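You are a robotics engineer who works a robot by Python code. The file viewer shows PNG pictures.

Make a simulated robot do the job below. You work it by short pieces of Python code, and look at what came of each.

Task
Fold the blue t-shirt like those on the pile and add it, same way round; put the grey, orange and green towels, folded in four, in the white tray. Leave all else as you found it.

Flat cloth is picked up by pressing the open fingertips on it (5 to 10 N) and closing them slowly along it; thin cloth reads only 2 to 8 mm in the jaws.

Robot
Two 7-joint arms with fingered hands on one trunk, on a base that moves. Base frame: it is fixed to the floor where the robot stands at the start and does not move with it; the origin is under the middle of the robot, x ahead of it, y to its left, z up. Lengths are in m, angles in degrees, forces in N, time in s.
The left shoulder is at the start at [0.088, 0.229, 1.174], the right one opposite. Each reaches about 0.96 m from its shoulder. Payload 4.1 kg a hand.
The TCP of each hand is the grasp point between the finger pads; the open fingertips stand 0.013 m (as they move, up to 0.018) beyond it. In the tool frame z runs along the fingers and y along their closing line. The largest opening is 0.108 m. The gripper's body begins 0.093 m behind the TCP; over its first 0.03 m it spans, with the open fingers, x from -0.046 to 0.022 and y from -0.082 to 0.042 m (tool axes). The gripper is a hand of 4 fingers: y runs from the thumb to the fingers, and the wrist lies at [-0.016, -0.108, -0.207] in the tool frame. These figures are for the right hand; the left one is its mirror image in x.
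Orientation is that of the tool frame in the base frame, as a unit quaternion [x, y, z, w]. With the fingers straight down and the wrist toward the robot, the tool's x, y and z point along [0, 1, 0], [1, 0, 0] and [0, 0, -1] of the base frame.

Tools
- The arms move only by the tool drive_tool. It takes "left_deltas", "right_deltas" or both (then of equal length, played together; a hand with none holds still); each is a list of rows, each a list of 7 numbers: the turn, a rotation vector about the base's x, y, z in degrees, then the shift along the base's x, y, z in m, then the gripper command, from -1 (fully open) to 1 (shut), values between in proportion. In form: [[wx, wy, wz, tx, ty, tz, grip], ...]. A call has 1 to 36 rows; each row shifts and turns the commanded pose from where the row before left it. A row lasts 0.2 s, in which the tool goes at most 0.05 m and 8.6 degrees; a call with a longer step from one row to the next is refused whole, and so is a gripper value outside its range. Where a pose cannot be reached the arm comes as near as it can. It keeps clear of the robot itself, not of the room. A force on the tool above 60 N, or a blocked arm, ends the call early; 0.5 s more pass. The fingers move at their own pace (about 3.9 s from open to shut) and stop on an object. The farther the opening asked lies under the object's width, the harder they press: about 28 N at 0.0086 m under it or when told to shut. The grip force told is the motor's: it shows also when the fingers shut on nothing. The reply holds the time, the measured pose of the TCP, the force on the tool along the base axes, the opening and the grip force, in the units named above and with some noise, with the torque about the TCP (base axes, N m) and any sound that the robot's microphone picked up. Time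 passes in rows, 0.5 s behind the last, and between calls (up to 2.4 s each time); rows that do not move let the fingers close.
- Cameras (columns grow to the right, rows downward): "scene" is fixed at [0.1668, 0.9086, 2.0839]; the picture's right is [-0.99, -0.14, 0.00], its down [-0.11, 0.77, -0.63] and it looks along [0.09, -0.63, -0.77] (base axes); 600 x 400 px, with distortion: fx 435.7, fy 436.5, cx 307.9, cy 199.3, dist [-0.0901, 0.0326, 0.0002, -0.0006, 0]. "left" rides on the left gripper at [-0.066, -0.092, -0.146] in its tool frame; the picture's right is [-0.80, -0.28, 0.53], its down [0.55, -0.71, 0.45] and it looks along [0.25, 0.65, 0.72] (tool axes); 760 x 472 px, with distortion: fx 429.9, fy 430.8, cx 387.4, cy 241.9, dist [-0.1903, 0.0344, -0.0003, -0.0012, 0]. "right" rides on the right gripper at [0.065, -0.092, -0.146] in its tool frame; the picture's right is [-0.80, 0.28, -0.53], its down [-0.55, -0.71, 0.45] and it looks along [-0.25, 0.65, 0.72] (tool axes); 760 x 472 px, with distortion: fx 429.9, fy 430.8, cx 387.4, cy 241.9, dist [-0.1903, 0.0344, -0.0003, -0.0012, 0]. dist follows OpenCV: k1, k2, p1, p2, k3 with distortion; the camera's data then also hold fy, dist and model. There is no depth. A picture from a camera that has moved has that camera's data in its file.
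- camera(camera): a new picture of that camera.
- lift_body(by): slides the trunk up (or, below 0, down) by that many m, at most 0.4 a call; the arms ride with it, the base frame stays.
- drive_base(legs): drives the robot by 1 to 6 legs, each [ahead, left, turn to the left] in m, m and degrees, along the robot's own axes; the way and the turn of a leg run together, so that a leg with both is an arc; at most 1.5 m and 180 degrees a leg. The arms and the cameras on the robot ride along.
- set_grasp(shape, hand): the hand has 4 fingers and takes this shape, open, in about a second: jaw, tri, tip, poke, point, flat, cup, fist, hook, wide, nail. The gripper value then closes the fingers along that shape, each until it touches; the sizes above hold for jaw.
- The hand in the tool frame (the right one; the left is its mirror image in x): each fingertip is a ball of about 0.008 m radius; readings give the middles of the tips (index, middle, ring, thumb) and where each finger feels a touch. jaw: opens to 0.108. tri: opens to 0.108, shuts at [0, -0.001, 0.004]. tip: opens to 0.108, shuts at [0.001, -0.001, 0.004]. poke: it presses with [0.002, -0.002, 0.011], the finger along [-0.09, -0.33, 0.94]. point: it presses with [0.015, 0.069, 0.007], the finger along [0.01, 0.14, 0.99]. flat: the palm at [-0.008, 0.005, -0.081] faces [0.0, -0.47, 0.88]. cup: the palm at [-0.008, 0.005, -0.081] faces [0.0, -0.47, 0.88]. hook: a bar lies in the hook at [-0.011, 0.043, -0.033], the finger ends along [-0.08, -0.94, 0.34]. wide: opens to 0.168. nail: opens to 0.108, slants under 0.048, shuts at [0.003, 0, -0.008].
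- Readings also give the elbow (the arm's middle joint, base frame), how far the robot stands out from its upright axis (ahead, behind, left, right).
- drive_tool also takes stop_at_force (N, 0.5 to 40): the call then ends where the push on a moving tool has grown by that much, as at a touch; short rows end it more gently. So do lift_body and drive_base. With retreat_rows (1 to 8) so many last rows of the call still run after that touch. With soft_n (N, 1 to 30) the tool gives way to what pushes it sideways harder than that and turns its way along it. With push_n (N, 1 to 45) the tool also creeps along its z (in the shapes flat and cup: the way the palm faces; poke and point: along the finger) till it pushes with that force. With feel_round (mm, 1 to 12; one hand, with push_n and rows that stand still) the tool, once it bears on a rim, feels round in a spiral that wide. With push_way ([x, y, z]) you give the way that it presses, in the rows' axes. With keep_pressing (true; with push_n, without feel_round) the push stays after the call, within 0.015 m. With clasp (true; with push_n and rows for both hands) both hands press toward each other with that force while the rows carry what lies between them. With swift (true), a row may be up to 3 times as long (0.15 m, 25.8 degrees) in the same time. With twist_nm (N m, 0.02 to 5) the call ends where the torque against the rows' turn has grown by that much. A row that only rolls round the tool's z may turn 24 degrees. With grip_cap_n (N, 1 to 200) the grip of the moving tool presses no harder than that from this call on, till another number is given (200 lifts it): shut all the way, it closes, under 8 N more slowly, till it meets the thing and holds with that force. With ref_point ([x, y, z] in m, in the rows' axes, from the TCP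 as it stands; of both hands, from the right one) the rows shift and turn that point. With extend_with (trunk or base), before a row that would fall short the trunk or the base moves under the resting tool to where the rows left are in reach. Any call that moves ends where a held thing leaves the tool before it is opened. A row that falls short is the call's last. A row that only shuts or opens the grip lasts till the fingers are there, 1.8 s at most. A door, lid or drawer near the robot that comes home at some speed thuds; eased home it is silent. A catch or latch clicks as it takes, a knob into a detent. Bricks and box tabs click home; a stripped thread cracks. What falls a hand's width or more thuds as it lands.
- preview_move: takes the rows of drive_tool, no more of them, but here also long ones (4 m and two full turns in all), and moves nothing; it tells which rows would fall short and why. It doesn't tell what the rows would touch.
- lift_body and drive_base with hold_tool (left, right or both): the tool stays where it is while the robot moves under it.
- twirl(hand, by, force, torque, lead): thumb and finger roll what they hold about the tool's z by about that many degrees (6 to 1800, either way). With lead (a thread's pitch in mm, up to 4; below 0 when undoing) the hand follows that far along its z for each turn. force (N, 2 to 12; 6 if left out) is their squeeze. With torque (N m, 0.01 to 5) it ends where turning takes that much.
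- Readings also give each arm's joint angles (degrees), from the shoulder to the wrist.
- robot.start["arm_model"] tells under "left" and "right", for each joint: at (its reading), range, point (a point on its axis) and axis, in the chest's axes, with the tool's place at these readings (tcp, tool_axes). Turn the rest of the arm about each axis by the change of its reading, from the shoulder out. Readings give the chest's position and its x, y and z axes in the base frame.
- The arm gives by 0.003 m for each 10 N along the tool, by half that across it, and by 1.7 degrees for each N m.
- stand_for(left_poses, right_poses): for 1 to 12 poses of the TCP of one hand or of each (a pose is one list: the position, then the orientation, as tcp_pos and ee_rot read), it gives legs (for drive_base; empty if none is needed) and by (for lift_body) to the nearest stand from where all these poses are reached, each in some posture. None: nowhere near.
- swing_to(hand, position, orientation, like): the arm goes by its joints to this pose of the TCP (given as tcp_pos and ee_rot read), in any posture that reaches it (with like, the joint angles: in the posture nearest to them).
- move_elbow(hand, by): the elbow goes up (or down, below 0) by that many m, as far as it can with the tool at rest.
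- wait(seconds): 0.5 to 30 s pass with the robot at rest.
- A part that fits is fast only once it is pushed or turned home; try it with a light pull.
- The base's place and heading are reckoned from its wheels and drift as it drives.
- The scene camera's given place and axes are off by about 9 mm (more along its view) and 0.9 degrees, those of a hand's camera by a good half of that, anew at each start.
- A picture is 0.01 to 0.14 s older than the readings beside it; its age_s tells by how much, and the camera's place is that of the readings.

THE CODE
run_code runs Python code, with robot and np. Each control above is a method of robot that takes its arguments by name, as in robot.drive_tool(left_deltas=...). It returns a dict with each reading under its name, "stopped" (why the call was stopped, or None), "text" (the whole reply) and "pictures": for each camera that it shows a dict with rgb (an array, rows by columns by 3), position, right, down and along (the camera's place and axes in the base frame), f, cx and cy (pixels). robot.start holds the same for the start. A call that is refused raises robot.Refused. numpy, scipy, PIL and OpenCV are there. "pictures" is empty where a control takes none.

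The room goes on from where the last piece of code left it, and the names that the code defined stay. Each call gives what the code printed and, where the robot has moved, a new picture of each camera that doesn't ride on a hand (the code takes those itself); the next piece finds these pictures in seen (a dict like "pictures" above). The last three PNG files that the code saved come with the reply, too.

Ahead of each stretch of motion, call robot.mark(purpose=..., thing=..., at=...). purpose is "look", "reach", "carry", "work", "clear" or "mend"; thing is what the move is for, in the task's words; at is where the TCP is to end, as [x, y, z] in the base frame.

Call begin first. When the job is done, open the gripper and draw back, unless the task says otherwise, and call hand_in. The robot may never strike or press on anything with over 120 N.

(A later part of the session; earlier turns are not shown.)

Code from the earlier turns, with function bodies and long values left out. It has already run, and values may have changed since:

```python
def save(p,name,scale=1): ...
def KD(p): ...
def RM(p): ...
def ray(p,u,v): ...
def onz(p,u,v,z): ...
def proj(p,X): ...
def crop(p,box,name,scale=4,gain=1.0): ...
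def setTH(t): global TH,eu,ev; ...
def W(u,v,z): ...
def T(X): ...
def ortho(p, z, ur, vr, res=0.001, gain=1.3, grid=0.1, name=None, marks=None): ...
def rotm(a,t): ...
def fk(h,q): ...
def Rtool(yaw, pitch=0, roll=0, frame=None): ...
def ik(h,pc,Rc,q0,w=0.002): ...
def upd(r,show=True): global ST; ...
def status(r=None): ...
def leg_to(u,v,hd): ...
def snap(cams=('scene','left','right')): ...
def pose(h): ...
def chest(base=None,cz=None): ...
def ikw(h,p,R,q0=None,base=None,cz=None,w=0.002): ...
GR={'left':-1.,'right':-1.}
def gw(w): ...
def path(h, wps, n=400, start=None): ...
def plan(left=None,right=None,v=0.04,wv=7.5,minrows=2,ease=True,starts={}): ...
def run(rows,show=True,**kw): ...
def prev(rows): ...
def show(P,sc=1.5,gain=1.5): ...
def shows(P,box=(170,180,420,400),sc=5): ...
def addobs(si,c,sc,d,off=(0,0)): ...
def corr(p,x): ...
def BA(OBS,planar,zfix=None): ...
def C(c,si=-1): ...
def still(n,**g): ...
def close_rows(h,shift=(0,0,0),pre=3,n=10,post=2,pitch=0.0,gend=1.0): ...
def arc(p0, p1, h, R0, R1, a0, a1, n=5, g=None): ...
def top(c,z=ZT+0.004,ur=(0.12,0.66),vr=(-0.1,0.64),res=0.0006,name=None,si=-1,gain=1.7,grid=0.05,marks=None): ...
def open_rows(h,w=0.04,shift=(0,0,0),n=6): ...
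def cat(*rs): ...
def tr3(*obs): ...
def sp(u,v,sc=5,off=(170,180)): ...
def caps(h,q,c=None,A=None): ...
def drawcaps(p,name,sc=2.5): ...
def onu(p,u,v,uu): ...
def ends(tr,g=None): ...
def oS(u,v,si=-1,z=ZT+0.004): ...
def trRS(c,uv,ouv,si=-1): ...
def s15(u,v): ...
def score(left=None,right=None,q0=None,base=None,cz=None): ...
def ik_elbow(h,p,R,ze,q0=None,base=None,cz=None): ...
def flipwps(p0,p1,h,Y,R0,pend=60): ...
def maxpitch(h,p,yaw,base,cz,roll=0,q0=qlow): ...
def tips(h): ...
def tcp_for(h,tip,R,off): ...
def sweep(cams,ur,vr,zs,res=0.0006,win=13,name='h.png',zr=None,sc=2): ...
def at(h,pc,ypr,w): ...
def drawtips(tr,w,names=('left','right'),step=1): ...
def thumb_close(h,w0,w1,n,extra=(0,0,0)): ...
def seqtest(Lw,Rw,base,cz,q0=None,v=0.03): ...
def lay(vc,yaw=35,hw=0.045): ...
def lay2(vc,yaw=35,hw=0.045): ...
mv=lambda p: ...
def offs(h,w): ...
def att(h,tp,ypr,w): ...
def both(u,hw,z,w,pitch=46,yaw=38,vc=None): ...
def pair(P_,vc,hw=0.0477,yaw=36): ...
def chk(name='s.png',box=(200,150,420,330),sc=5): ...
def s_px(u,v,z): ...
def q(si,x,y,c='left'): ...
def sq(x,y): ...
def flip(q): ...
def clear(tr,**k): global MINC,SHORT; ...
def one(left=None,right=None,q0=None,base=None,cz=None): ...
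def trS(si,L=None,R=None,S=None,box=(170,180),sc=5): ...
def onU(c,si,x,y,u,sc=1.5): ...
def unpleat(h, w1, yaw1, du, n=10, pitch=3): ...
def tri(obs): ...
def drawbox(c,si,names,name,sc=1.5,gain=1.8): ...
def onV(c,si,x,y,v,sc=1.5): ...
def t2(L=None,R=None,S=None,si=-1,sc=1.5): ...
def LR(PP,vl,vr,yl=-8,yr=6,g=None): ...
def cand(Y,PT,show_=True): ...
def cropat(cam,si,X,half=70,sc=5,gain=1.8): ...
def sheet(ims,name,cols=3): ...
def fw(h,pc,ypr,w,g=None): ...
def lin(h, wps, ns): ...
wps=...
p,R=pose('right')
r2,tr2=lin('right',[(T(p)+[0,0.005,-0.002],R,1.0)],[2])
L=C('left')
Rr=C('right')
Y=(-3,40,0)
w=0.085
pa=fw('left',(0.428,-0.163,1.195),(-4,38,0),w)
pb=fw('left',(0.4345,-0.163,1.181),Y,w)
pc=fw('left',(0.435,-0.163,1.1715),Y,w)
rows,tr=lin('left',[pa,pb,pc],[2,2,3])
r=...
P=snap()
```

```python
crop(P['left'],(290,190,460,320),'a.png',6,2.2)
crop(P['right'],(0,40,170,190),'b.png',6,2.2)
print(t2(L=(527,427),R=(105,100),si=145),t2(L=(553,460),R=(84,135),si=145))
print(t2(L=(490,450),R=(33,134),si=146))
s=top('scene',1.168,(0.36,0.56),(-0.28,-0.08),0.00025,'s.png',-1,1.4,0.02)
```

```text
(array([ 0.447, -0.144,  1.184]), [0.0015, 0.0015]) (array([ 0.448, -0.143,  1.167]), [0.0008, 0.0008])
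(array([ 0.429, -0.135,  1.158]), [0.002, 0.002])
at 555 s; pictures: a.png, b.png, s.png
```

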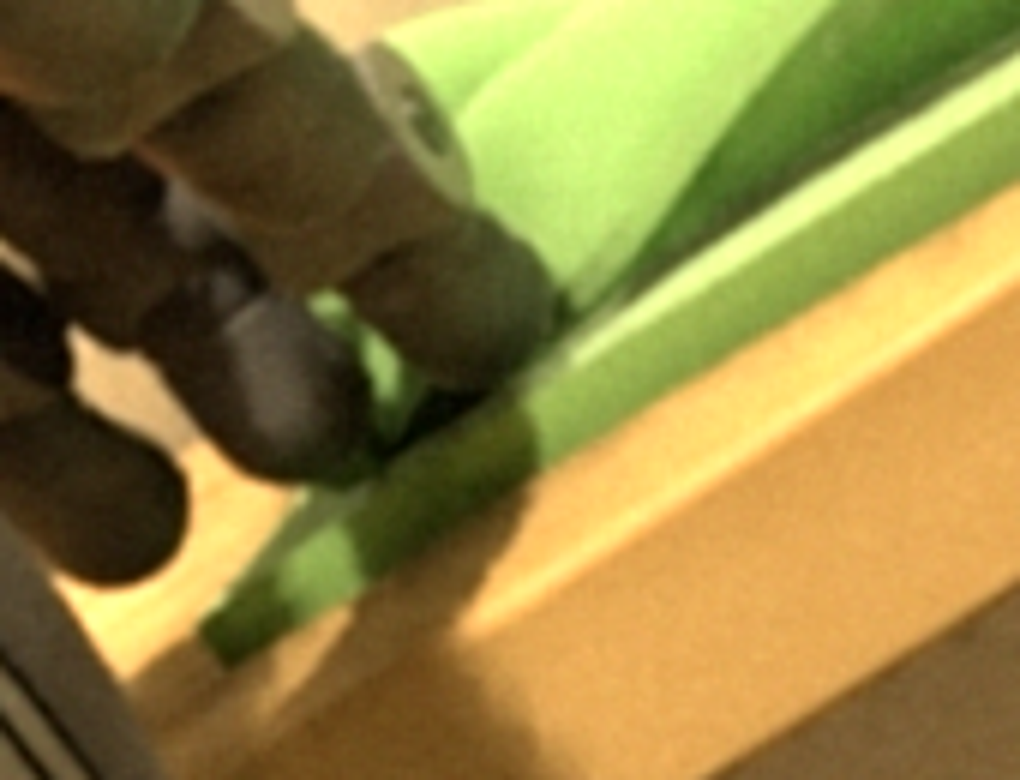

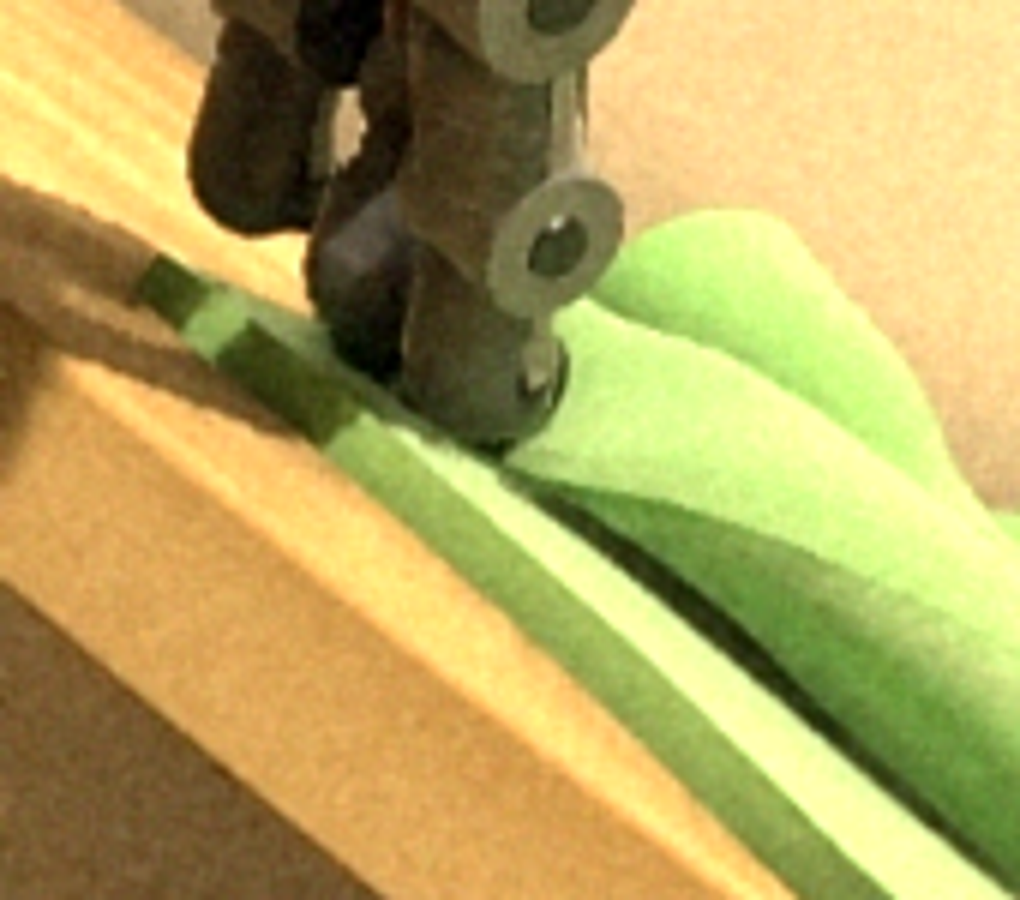

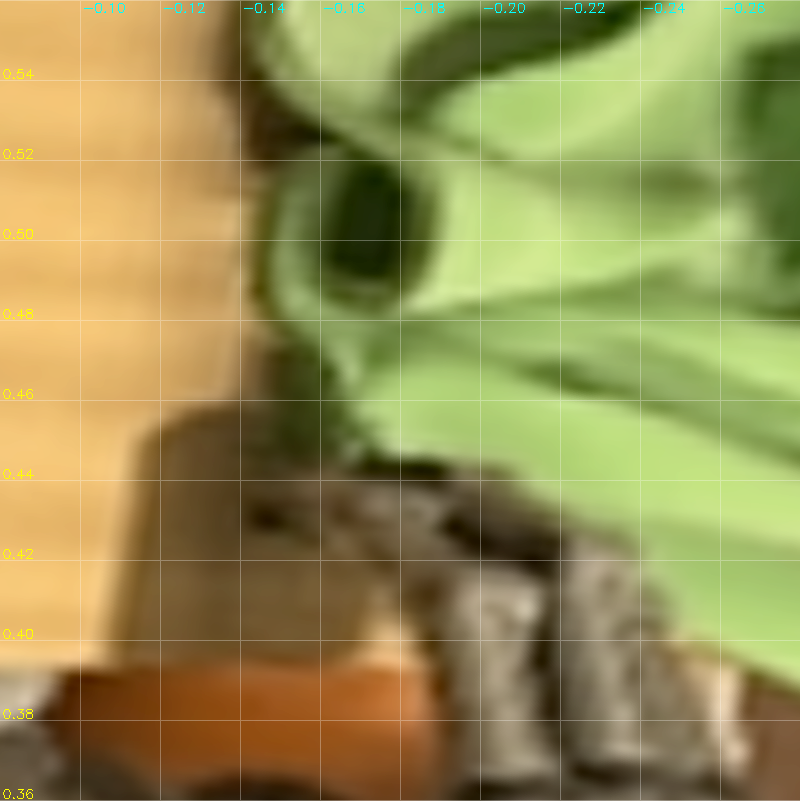

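```python
Y=(-3,40,0);w=0.085
pa=fw('left',(0.428,-0.160,1.186),Y,w);pb=fw('left',(0.420,-0.140,1.184),Y,w);pc=fw('left',(0.427,-0.1345,1.177),Y,w);pd=fw('left',(0.4315,-0.1345,1.1705),Y,w)
robot.mark(purpose='mend',thing='green towel',at=list(W(*pd[0])))
rows,tr=lin('left',[pa,pb,pc,pd],[2,2,2,3])
clear(tr);r=prev(rows)
if 'every row' in r['text']:
    r=run(rows);print(tips('left'))
P=snap()
crop(P['left'],(290,170,490,320),'a.png',5,2.2)
crop(P['right'],(0,20,170,170),'b.png',6,2.2)
```

```text
n 10 short {} {('left', 'shelf'): ((-0.003), 'fing', 9), ('left', 'brk2'): ((0.048), 'fing', 0), ('left', 'towels'): ((0.056), 'palm', 0), ('right', 'shelf'): ((0.038), 'fing', 0)} {'left': array([  99.,   32.,  -78.,  104., -155.,   87.,  -85.])}
9 rows; every row is in reach
left fingertips at the last pose, as now bent (base frame): [[0.456, -0.006, 1.169], [0.452, 0.012, 1.17], [0.444, 0.029, 1.172], [0.376, -0.012, 1.105]]
t=556.8 stopped=None
 L uvz=[ 0.3909 -0.1329  1.1406] w=0.0868 gf=0.0 F=[-2.3  0.2 -1.4] q=[ 100   32  -78  104 -155   87  -84] elb=[0.16 0.22 1.32]
 R uvz=[ 0.3861 -0.3849  1.1779] w=0.0072 gf=14.1 F=[0.4 0.  1. ] q=[  31   73   -9  114 -140   40 -139] elb=[-0.08 -0.65  1.14]
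 base uv=[-0.301 -0.054] hd=17.5 chest z=1.209
[array([ 0.4322, -0.1431,  1.1706]), array([ 0.4317, -0.1248,  1.1697]), array([ 0.4319, -0.1068,  1.1728]), array([ 0.3538, -0.1247,  1.1061])]
snap 147
at 557 s; pictures: scene, a.png, b.png
```

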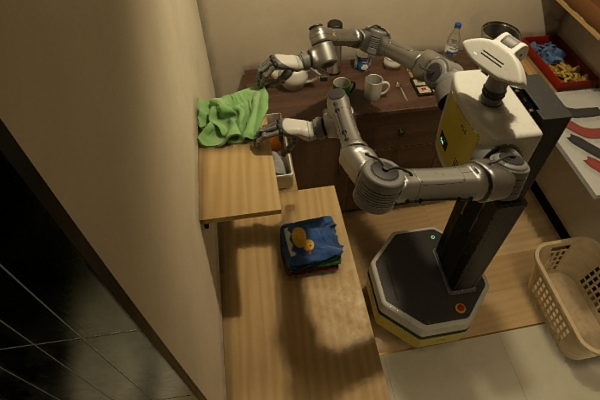

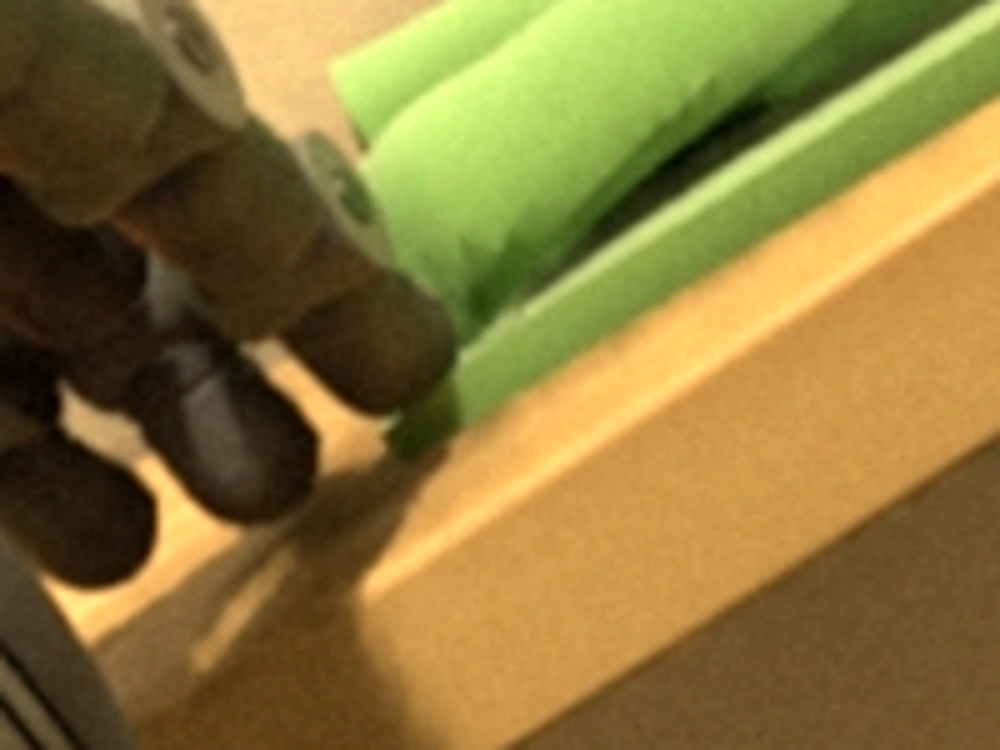

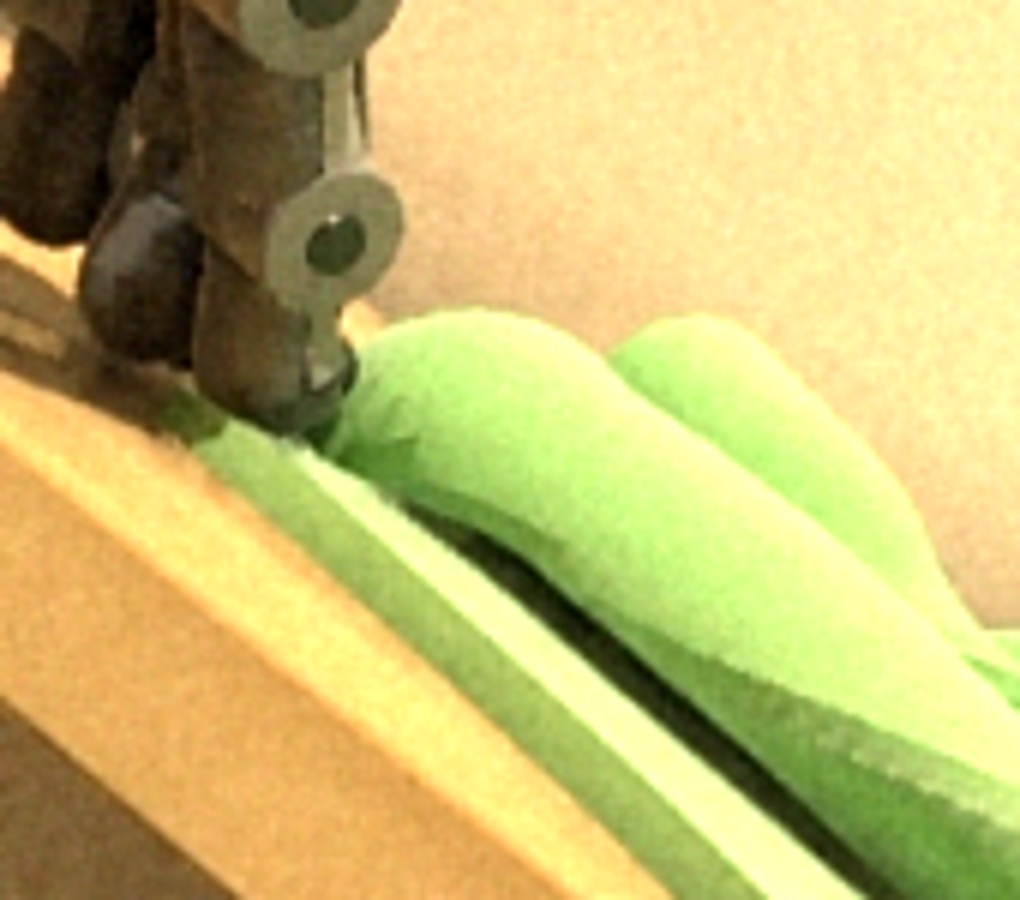

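```python
pl=T(pose('left')[0]);RLc=pose('left')[1];pr=T(pose('right')[0]);RRc=pose('right')[1]
g=GR['left']
r1,t1=lin('left',[(pl+[-0.001,0,-0.003],RLc,g),(pl+[-0.016,0.012,-0.003],RLc,g),(pl+[-0.031,0.09,-0.003],RLc,g)],[2,4,10])
r2,t2_=lin('right',[(pr,RRc,1.0),(pr+[0,0.014,0],RRc,1.0),(pr+[0,0.094,0],RRc,1.0)],[2,4,10])
rows={**r1,**r2};tr={**t1,**t2_}
robot.mark(purpose='work',thing='green towel',at=list(W(*(pl+[-0.031,0.09,-0.003]))))
clear(tr);r=prev(rows)
if 'every row' in r['text'] and MINC>-0.01:
    r=run(rows);print(tips('left'))
P=snap();show(P)
s=top('scene',1.168,(0.32,0.64),(-0.42,-0.0),0.0004,'s.png',-1,1.4,0.05)
```

```text
n 17 short {} {('left', 'shelf'): ((-0.007), 'fing', 3), ('left', 'towels'): ((0.059), 'palm', 0), ('right', 'shelf'): ((0.034), 'fing', 16)} {'left': array([  97.,   46.,  -79.,  119., -155.,   87.,  -82.]), 'right': array([  41.,   60.,  -14.,  120., -151.,   57., -135.])}
16 rows; every row is in reach
left fingertips at the last pose, as now bent (base frame): [[0.399, 0.07, 1.166], [0.394, 0.088, 1.166], [0.387, 0.105, 1.169], [0.319, 0.065, 1.102]]
right fingertips at the last pose, as now bent (base frame): [[0.461, -0.149, 1.182], [0.47, -0.164, 1.183], [0.472, -0.183, 1.181], [0.452, -0.162, 1.17]]
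t=561.3 stopped=None
 L uvz=[ 0.3591 -0.0437  1.1403] w=0.0871 gf=0.0 F=[-1.4 -1.7  5.1] q=[  98   46  -78  119 -155   88  -83] elb=[0.14 0.31 1.33]
 R uvz=[ 0.3867 -0.2906  1.1783] w=0.0072 gf=13.8 F=[ 1.6 -1.1  0.1] q=[  41   61  -14  121 -151   56 -134] elb=[-0.01 -0.6   1.11]
 base uv=[-0.301 -0.054] hd=17.5 chest z=1.210
[array([ 0.3998, -0.0544,  1.1691]), array([ 0.3998, -0.0361,  1.1697]), array([ 0.4   , -0.0182,  1.173 ]), array([ 0.3222, -0.035 ,  1.1056])]
snap 148
at 561 s; pictures: scene, l.png, r.png, s.png
```

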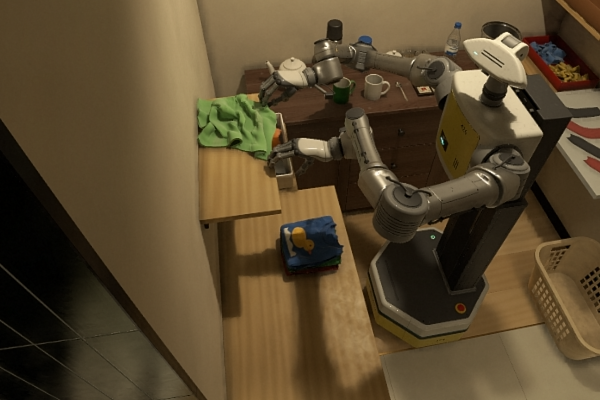

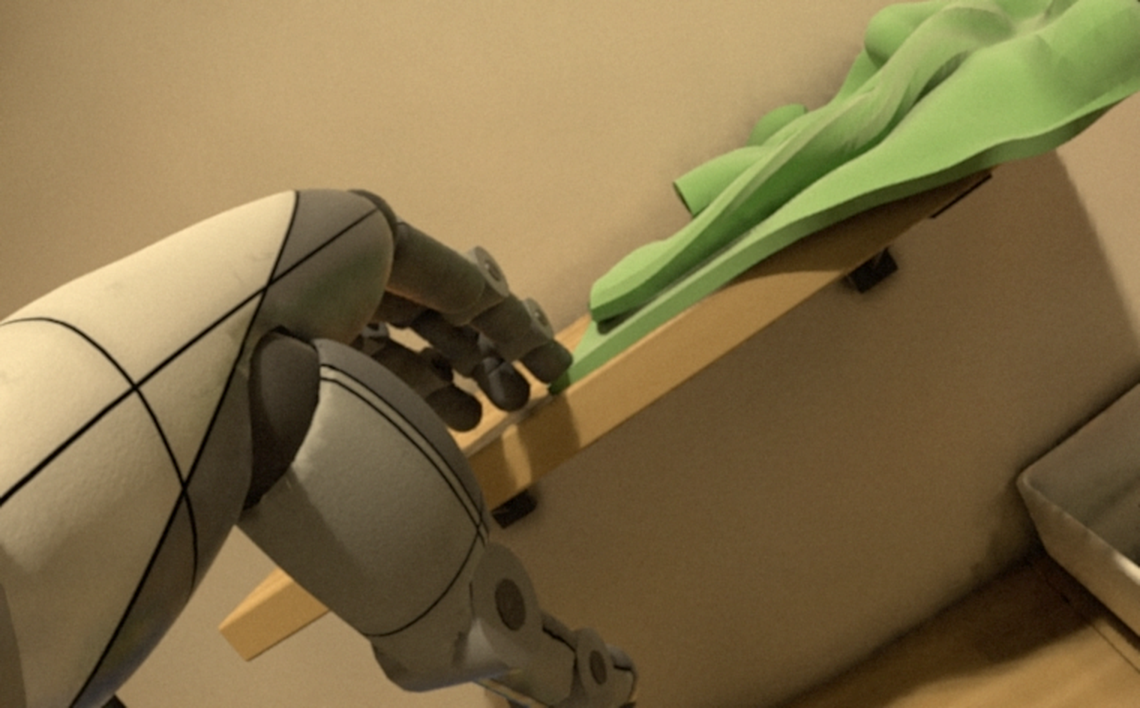

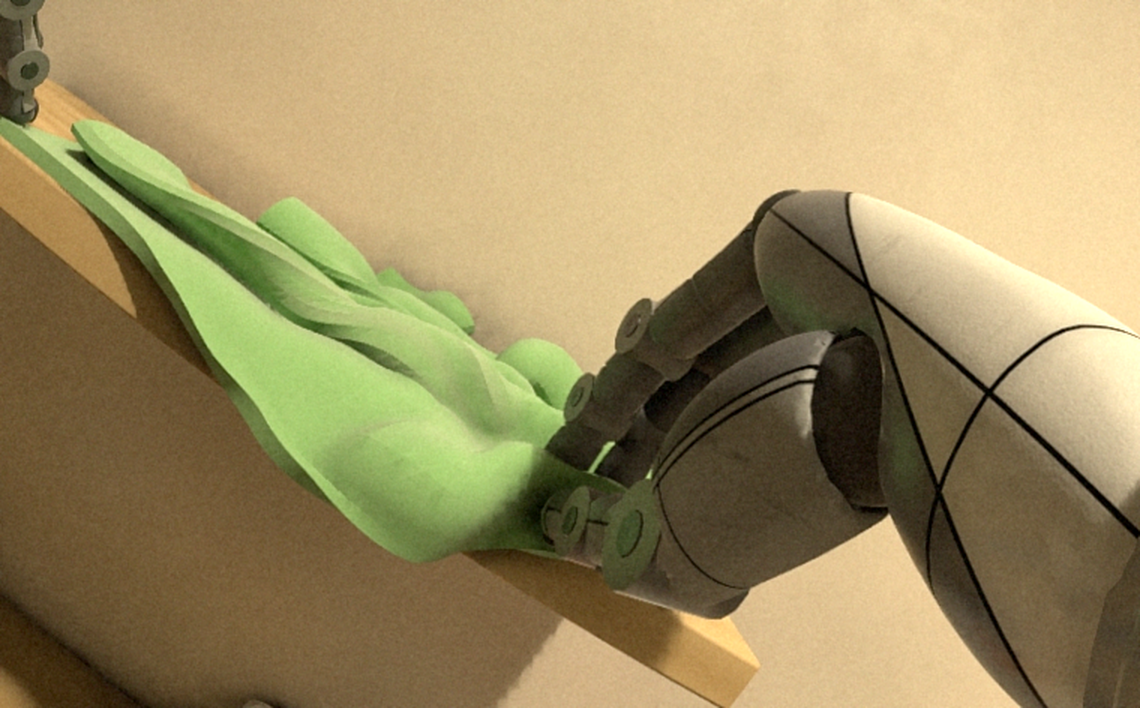

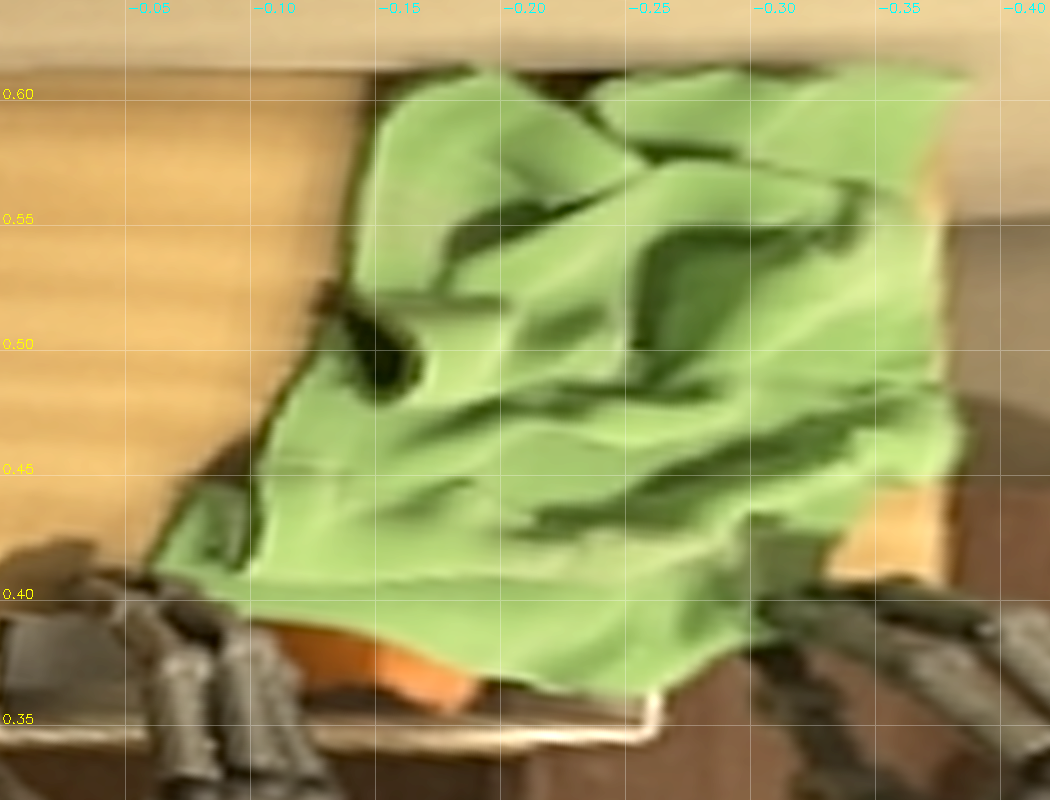

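```python
pl=T(pose('left')[0]);RLc=pose('left')[1];pr=T(pose('right')[0]);RRc=pose('right')[1]
g=GR['left'];RR=Rtool(10,42,0)
rows,tr=plan(left=[(pl+[0.0,0.095,0.0],RLc,g)],right=[(pr+[0,0.088,0.001],RR,1.0)],v=0.01)
robot.mark(purpose='work',thing='green towel',at=list(W(*(pl+[0,0.095,0]))))
clear(tr);r=prev(rows)
if 'every row' in r['text'] and MINC>-0.01:
    r=run(rows);print(tips('left'))
P=snap();show(P)
s=top('scene',1.168,(0.32,0.64),(-0.40,0.1),0.0004,'s.png',-1,1.4,0.05)
```

```text
n 13 short {} {('left', 'shelf'): ((0.009), 'fing', 0), ('left', 'brk1'): ((0.049), 'fing', 11), ('right', 'shelf'): ((0.034), 'fing', 0)} {'left': array([  95.,   61.,  -80.,  126., -156.,   79.,  -84.]), 'right': array([  53.,   50.,  -22.,  120., -154.,   73., -134.])}
12 rows; every row is in reach
left fingertips at the last pose, as now bent (base frame): [[0.37, 0.162, 1.165], [0.365, 0.179, 1.166], [0.358, 0.196, 1.169], [0.29, 0.155, 1.102]]
right fingertips at the last pose, as now bent (base frame): [[0.434, -0.065, 1.182], [0.444, -0.08, 1.183], [0.445, -0.098, 1.182], [0.424, -0.078, 1.171]]
t=564.9 stopped=None
 L uvz=[0.3594 0.052  1.1397] w=0.0869 gf=0.1 F=[-1.1 -2.4  3.2] q=[  95   61  -79  126 -156   79  -84] elb=[0.09 0.4  1.33]
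 R uvz=[ 0.3865 -0.2022  1.1789] w=0.0072 gf=13.7 F=[ 1.9 -2.3  0.7] q=[  53   50  -21  121 -153   73 -134] elb=[ 0.06 -0.53  1.11]
 base uv=[-0.301 -0.054] hd=17.5 chest z=1.209
[array([0.3998, 0.0412, 1.1688]), array([0.4001, 0.0598, 1.169 ]), array([0.4004, 0.0777, 1.1722]), array([0.3225, 0.0606, 1.1051])]
snap 149
at 565 s; pictures: scene, l.png, r.png, s.png
```

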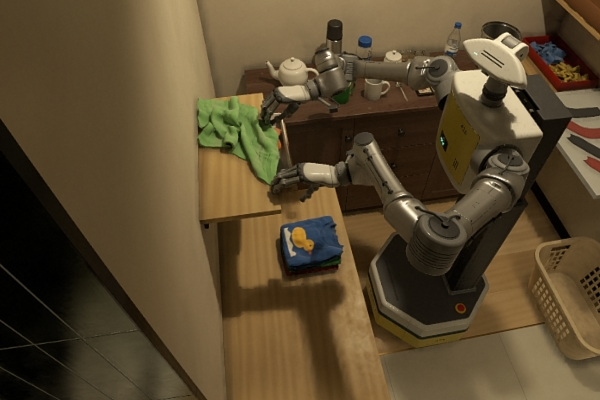

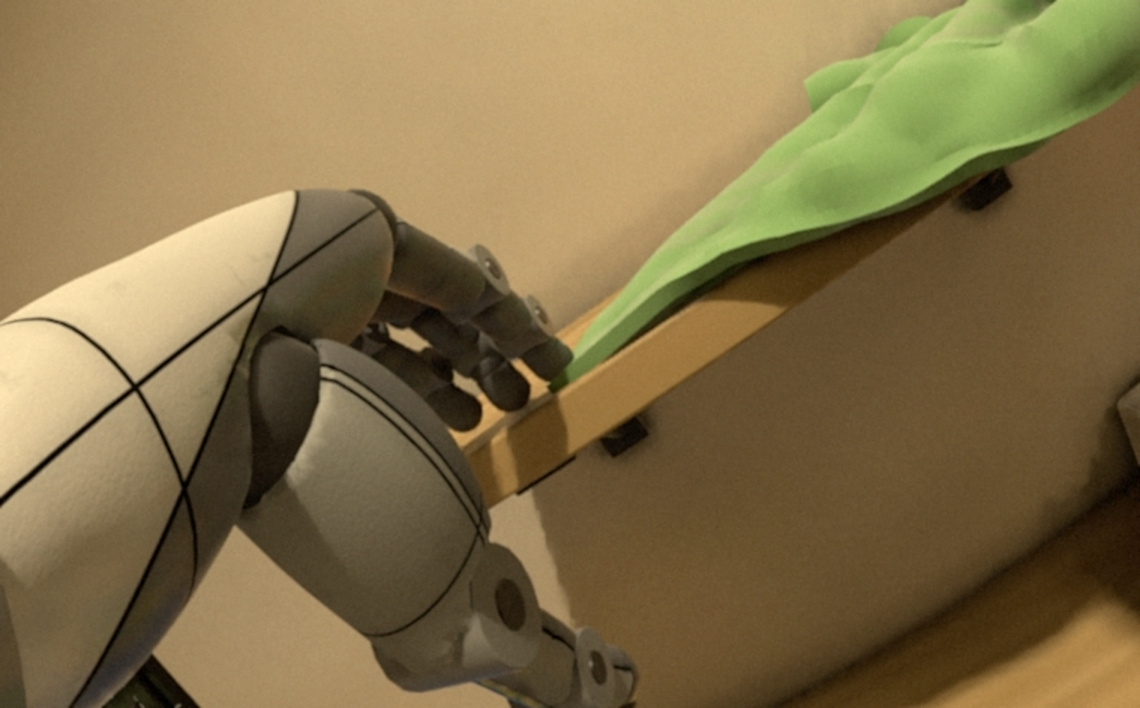

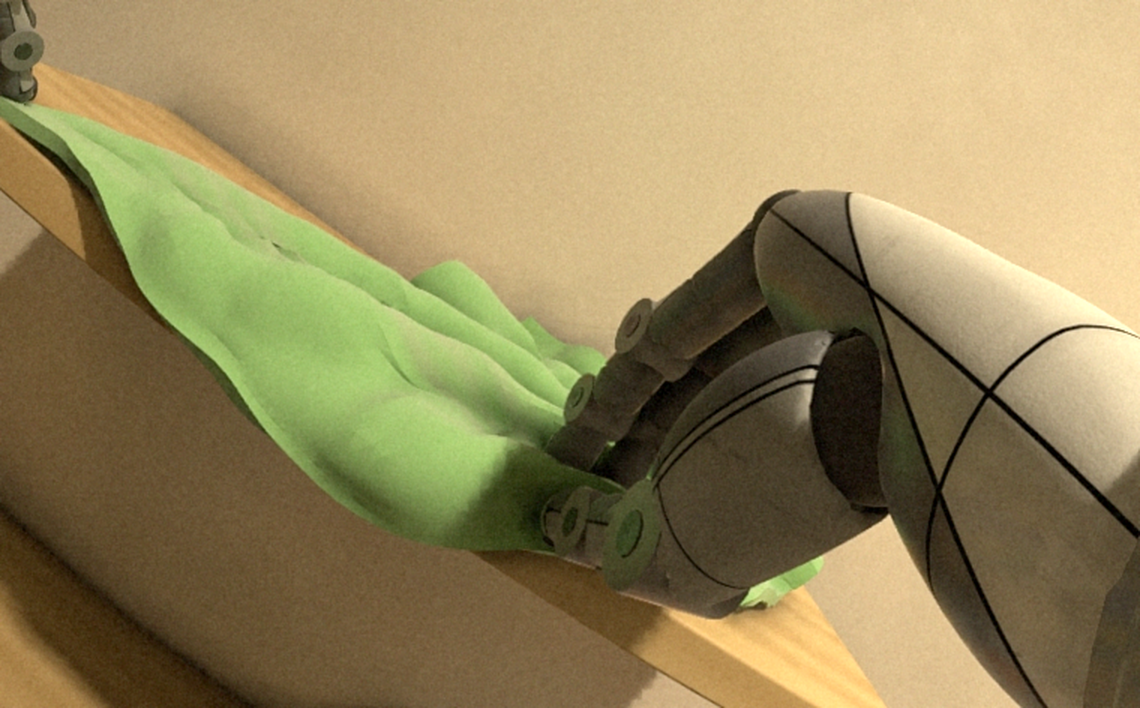

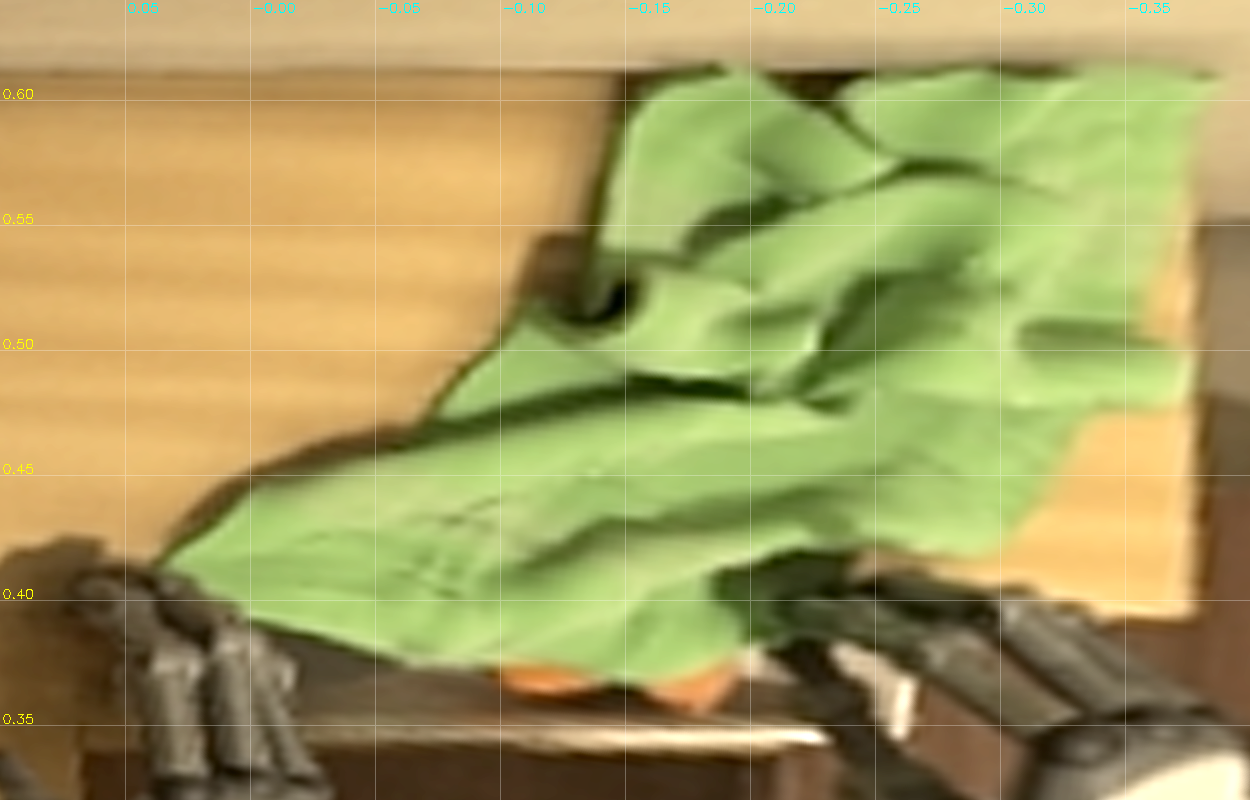

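```python
Y=(-5,46,0)
pa=fw('left',(0.399,0.050,1.182),(-3,41,0),0.08);pb=fw('left',(0.418,0.016,1.186),Y,0.06);pc=fw('left',(0.419,0.016,1.1705),Y,0.055)
robot.mark(purpose='reach',thing='green towel',at=list(W(*pc[0])))
rows,tr=lin('left',[pa,pb,pc],[2,4,4])
clear(tr);r=prev(rows)
if 'every row' in r['text']:
    r=run(rows);print(tips('left'))
P=snap();show(P)
s=top('scene',1.168,(0.32,0.54),(-0.25,0.1),0.0004,'s.png',-1,1.4,0.05)
```

```text
n 11 short {} {('left', 'shelf'): ((0.004), 'fing', 10), ('left', 'brk1'): ((0.04), 'fing', 10), ('right', 'shelf'): ((0.037), 'fing', 0)} {'left': array([  99.,   55.,  -87.,  121., -163.,   78.,  -78.])}
10 rows; every row is in reach
left fingertips at the last pose, as now bent (base frame): [[0.408, 0.136, 1.178], [0.403, 0.155, 1.178], [0.397, 0.172, 1.182], [0.335, 0.135, 1.107]]
t=567.4 stopped=None
 L uvz=[0.3922 0.0192 1.1475] w=0.0560 gf=0.0 F=[-2.7 -0.6  0. ] q=[  94   56  -80  122 -163   79  -83] elb=[0.11 0.37 1.32]
 R uvz=[ 0.3865 -0.2023  1.1787] w=0.0072 gf=14.3 F=[ 1.7 -1.2  1.4] q=[  53   50  -21  121 -153   73 -134] elb=[ 0.06 -0.54  1.11]
 base uv=[-0.301 -0.054] hd=17.5 chest z=1.210
[array([0.4206, 0.0084, 1.1703]), array([0.4213, 0.0269, 1.1705]), array([0.4204, 0.0437, 1.1724]), array([0.3702, 0.0245, 1.1205])]
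snap 150
at 567 s; pictures: scene, l.png, r.png, s.png
```

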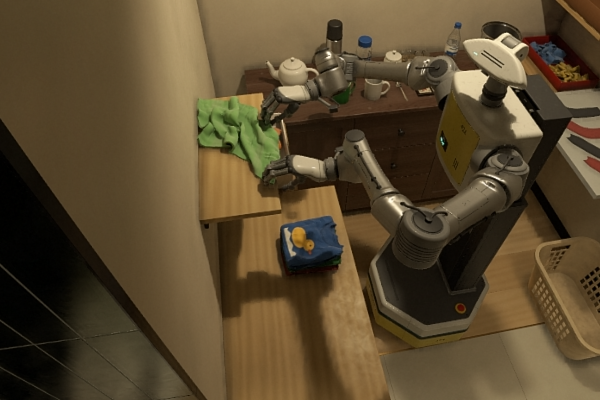

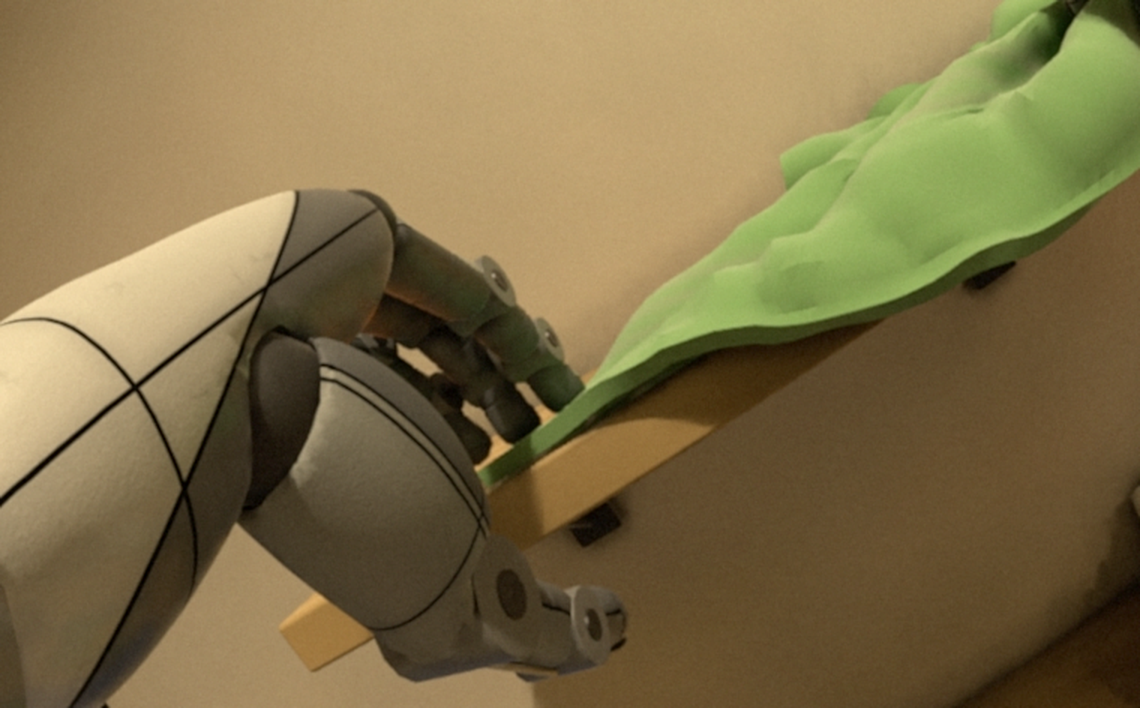

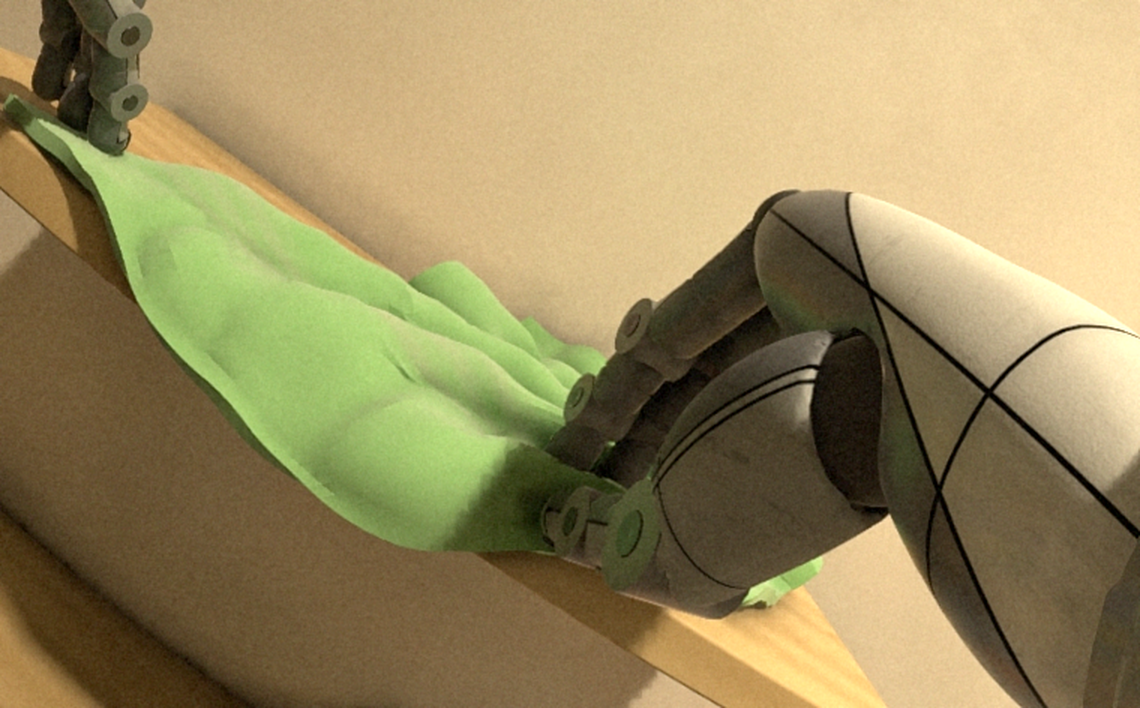

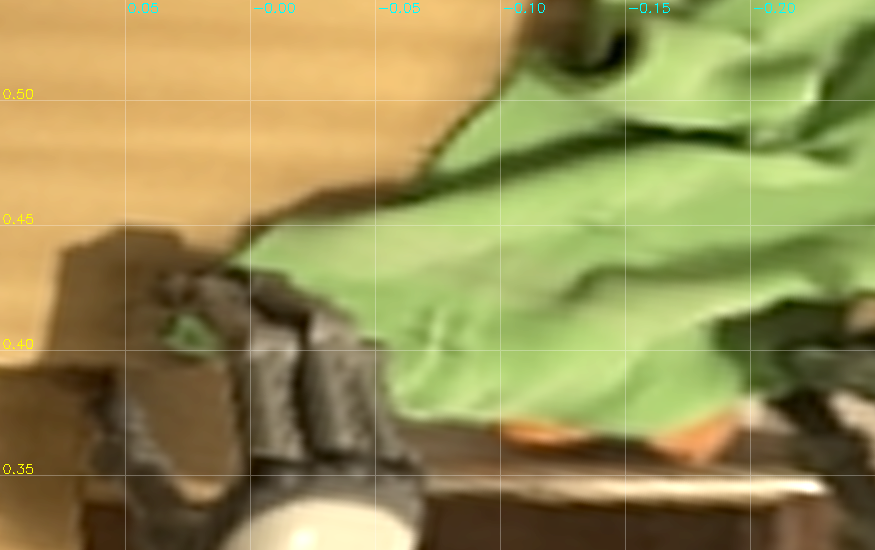

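```python
Y=(-5,46,0)
pa=fw('left',(0.420,0.016,1.181),Y,0.055);pb=fw('left',(0.4185,0.0005,1.183),Y,0.052);pc=fw('left',(0.4185,0.0005,1.168),Y,0.05)
robot.mark(purpose='reach',thing='green towel',at=list(W(*pc[0])))
rows,tr=lin('left',[pa,pb,pc],[1,2,4])
clear(tr);r=prev(rows)
if 'every row' in r['text']:
    r=run(rows);print(tips('left'))
P=snap()
crop(P['left'],(290,170,540,350),'a.png',4,2.2)
crop(P['right'],(0,20,200,220),'b.png',5,2.2)
```

```text
n 8 short {} {('left', 'shelf'): ((0.003), 'fing', 7), ('left', 'brk1'): ((0.039), 'fing', 0), ('right', 'shelf'): ((0.037), 'fing', 0)} {'left': array([  98.,   53.,  -85.,  120., -163.,   79.,  -79.])}
7 rows; every row is in reach
left fingertips at the last pose, as now bent (base frame): [[0.405, 0.118, 1.168], [0.4, 0.136, 1.168], [0.394, 0.153, 1.17], [0.352, 0.119, 1.118]]
t=569.3 stopped=None
 L uvz=[0.3928 0.0024 1.1485] w=0.0518 gf=0.1 F=[-3.3 -0.6  2.7] q=[  94   53  -79  120 -164   81  -84] elb=[0.12 0.35 1.32]
 R uvz=[ 0.3863 -0.2023  1.1788] w=0.0072 gf=13.6 F=[ 2.  -1.3  1.3] q=[  53   50  -21  121 -154   73 -134] elb=[ 0.06 -0.54  1.11]
 base uv=[-0.301 -0.054] hd=17.5 chest z=1.210
[array([ 0.4184, -0.0095,  1.1702]), array([0.421 , 0.0094, 1.17  ]), array([0.4184, 0.0275, 1.1713]), array([0.3721, 0.007 , 1.1222])]
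snap 151
at 569 s; pictures: scene, a.png, b.png
```

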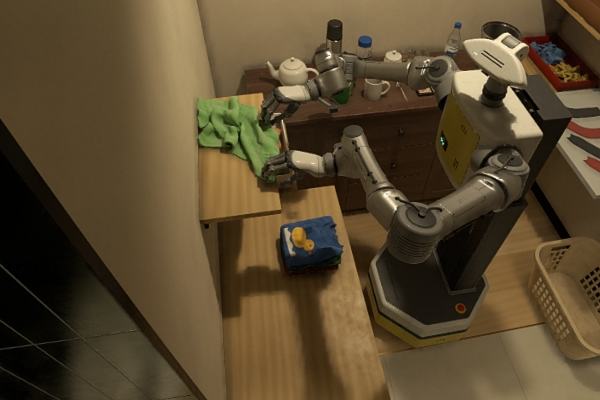

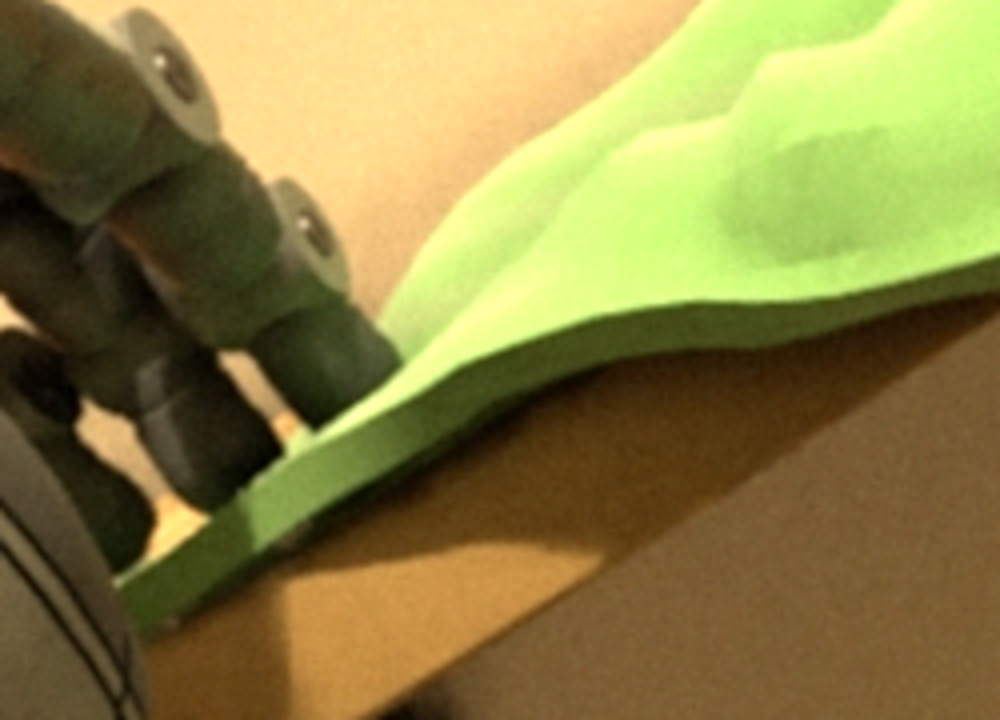

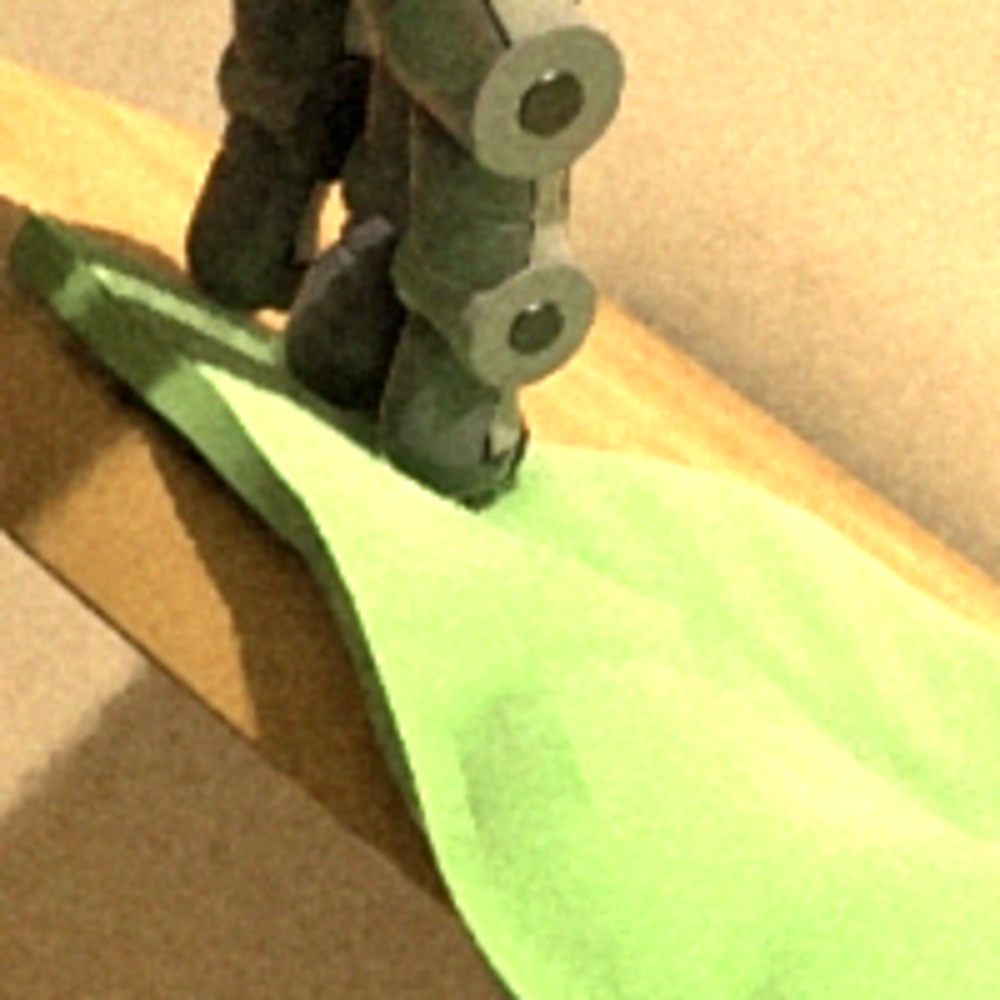

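```python
Y=(-5,46,0)
wps=[fw('left',(0.408,0.0005,1.170),Y,0.032),fw('left',(0.4015,0.0005,1.170),Y,0.017),fw('left',(0.396,0.0005,1.174),Y,0.007),fw('left',(0.394,0.0005,1.176),Y,0.004,1.0)]
rows,tr=lin('left',wps,[5,4,3,2])
robot.mark(purpose='reach',thing='green towel',at=list(W(*wps[-1][0])))
rows=cat(rows,still(2,left=1.0))
clear(tr);r=prev(rows)
if 'every row' in r['text']:
    r=run(rows,grip_cap_n=14);print(tips('left'))
P=snap()
crop(P['left'],(290,200,540,400),'a.png',4,2.2)
crop(P['right'],(0,20,200,220),'b.png',5,2.2)
```

```text
n 15 short {} {('left', 'shelf'): ((0.004), 'fing', 0), ('left', 'brk1'): ((0.048), 'fing', 0), ('right', 'shelf'): ((0.037), 'fing', 0)} {'left': array([ 100.,   54.,  -83.,  121., -160.,   79.,  -81.])}
16 rows; every row is in reach
left fingertips at the last pose, as now bent (base frame): [[0.395, 0.114, 1.19], [0.392, 0.132, 1.189], [0.385, 0.148, 1.191], [0.346, 0.115, 1.142]]
t=573.0 stopped=None
 L uvz=[0.385  0.0005 1.1683] w=0.0112 gf=12.5 F=[-2.8  1.  -3.3] q=[  96   54  -78  121 -161   81  -84] elb=[0.12 0.36 1.33]
 R uvz=[ 0.3868 -0.2024  1.1786] w=0.0072 gf=14.3 F=[ 1.9 -1.3  1.4] q=[  53   50  -21  121 -153   74 -134] elb=[ 0.06 -0.54  1.11]
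 base uv=[-0.301 -0.054] hd=17.5 chest z=1.209
[array([ 0.3946, -0.008 ,  1.1739]), array([0.398 , 0.0099, 1.1757]), array([0.3941, 0.0274, 1.1747]), array([ 0.3823, -0.0018,  1.1632])]
snap 152
at 573 s; pictures: scene, a.png, b.png
```

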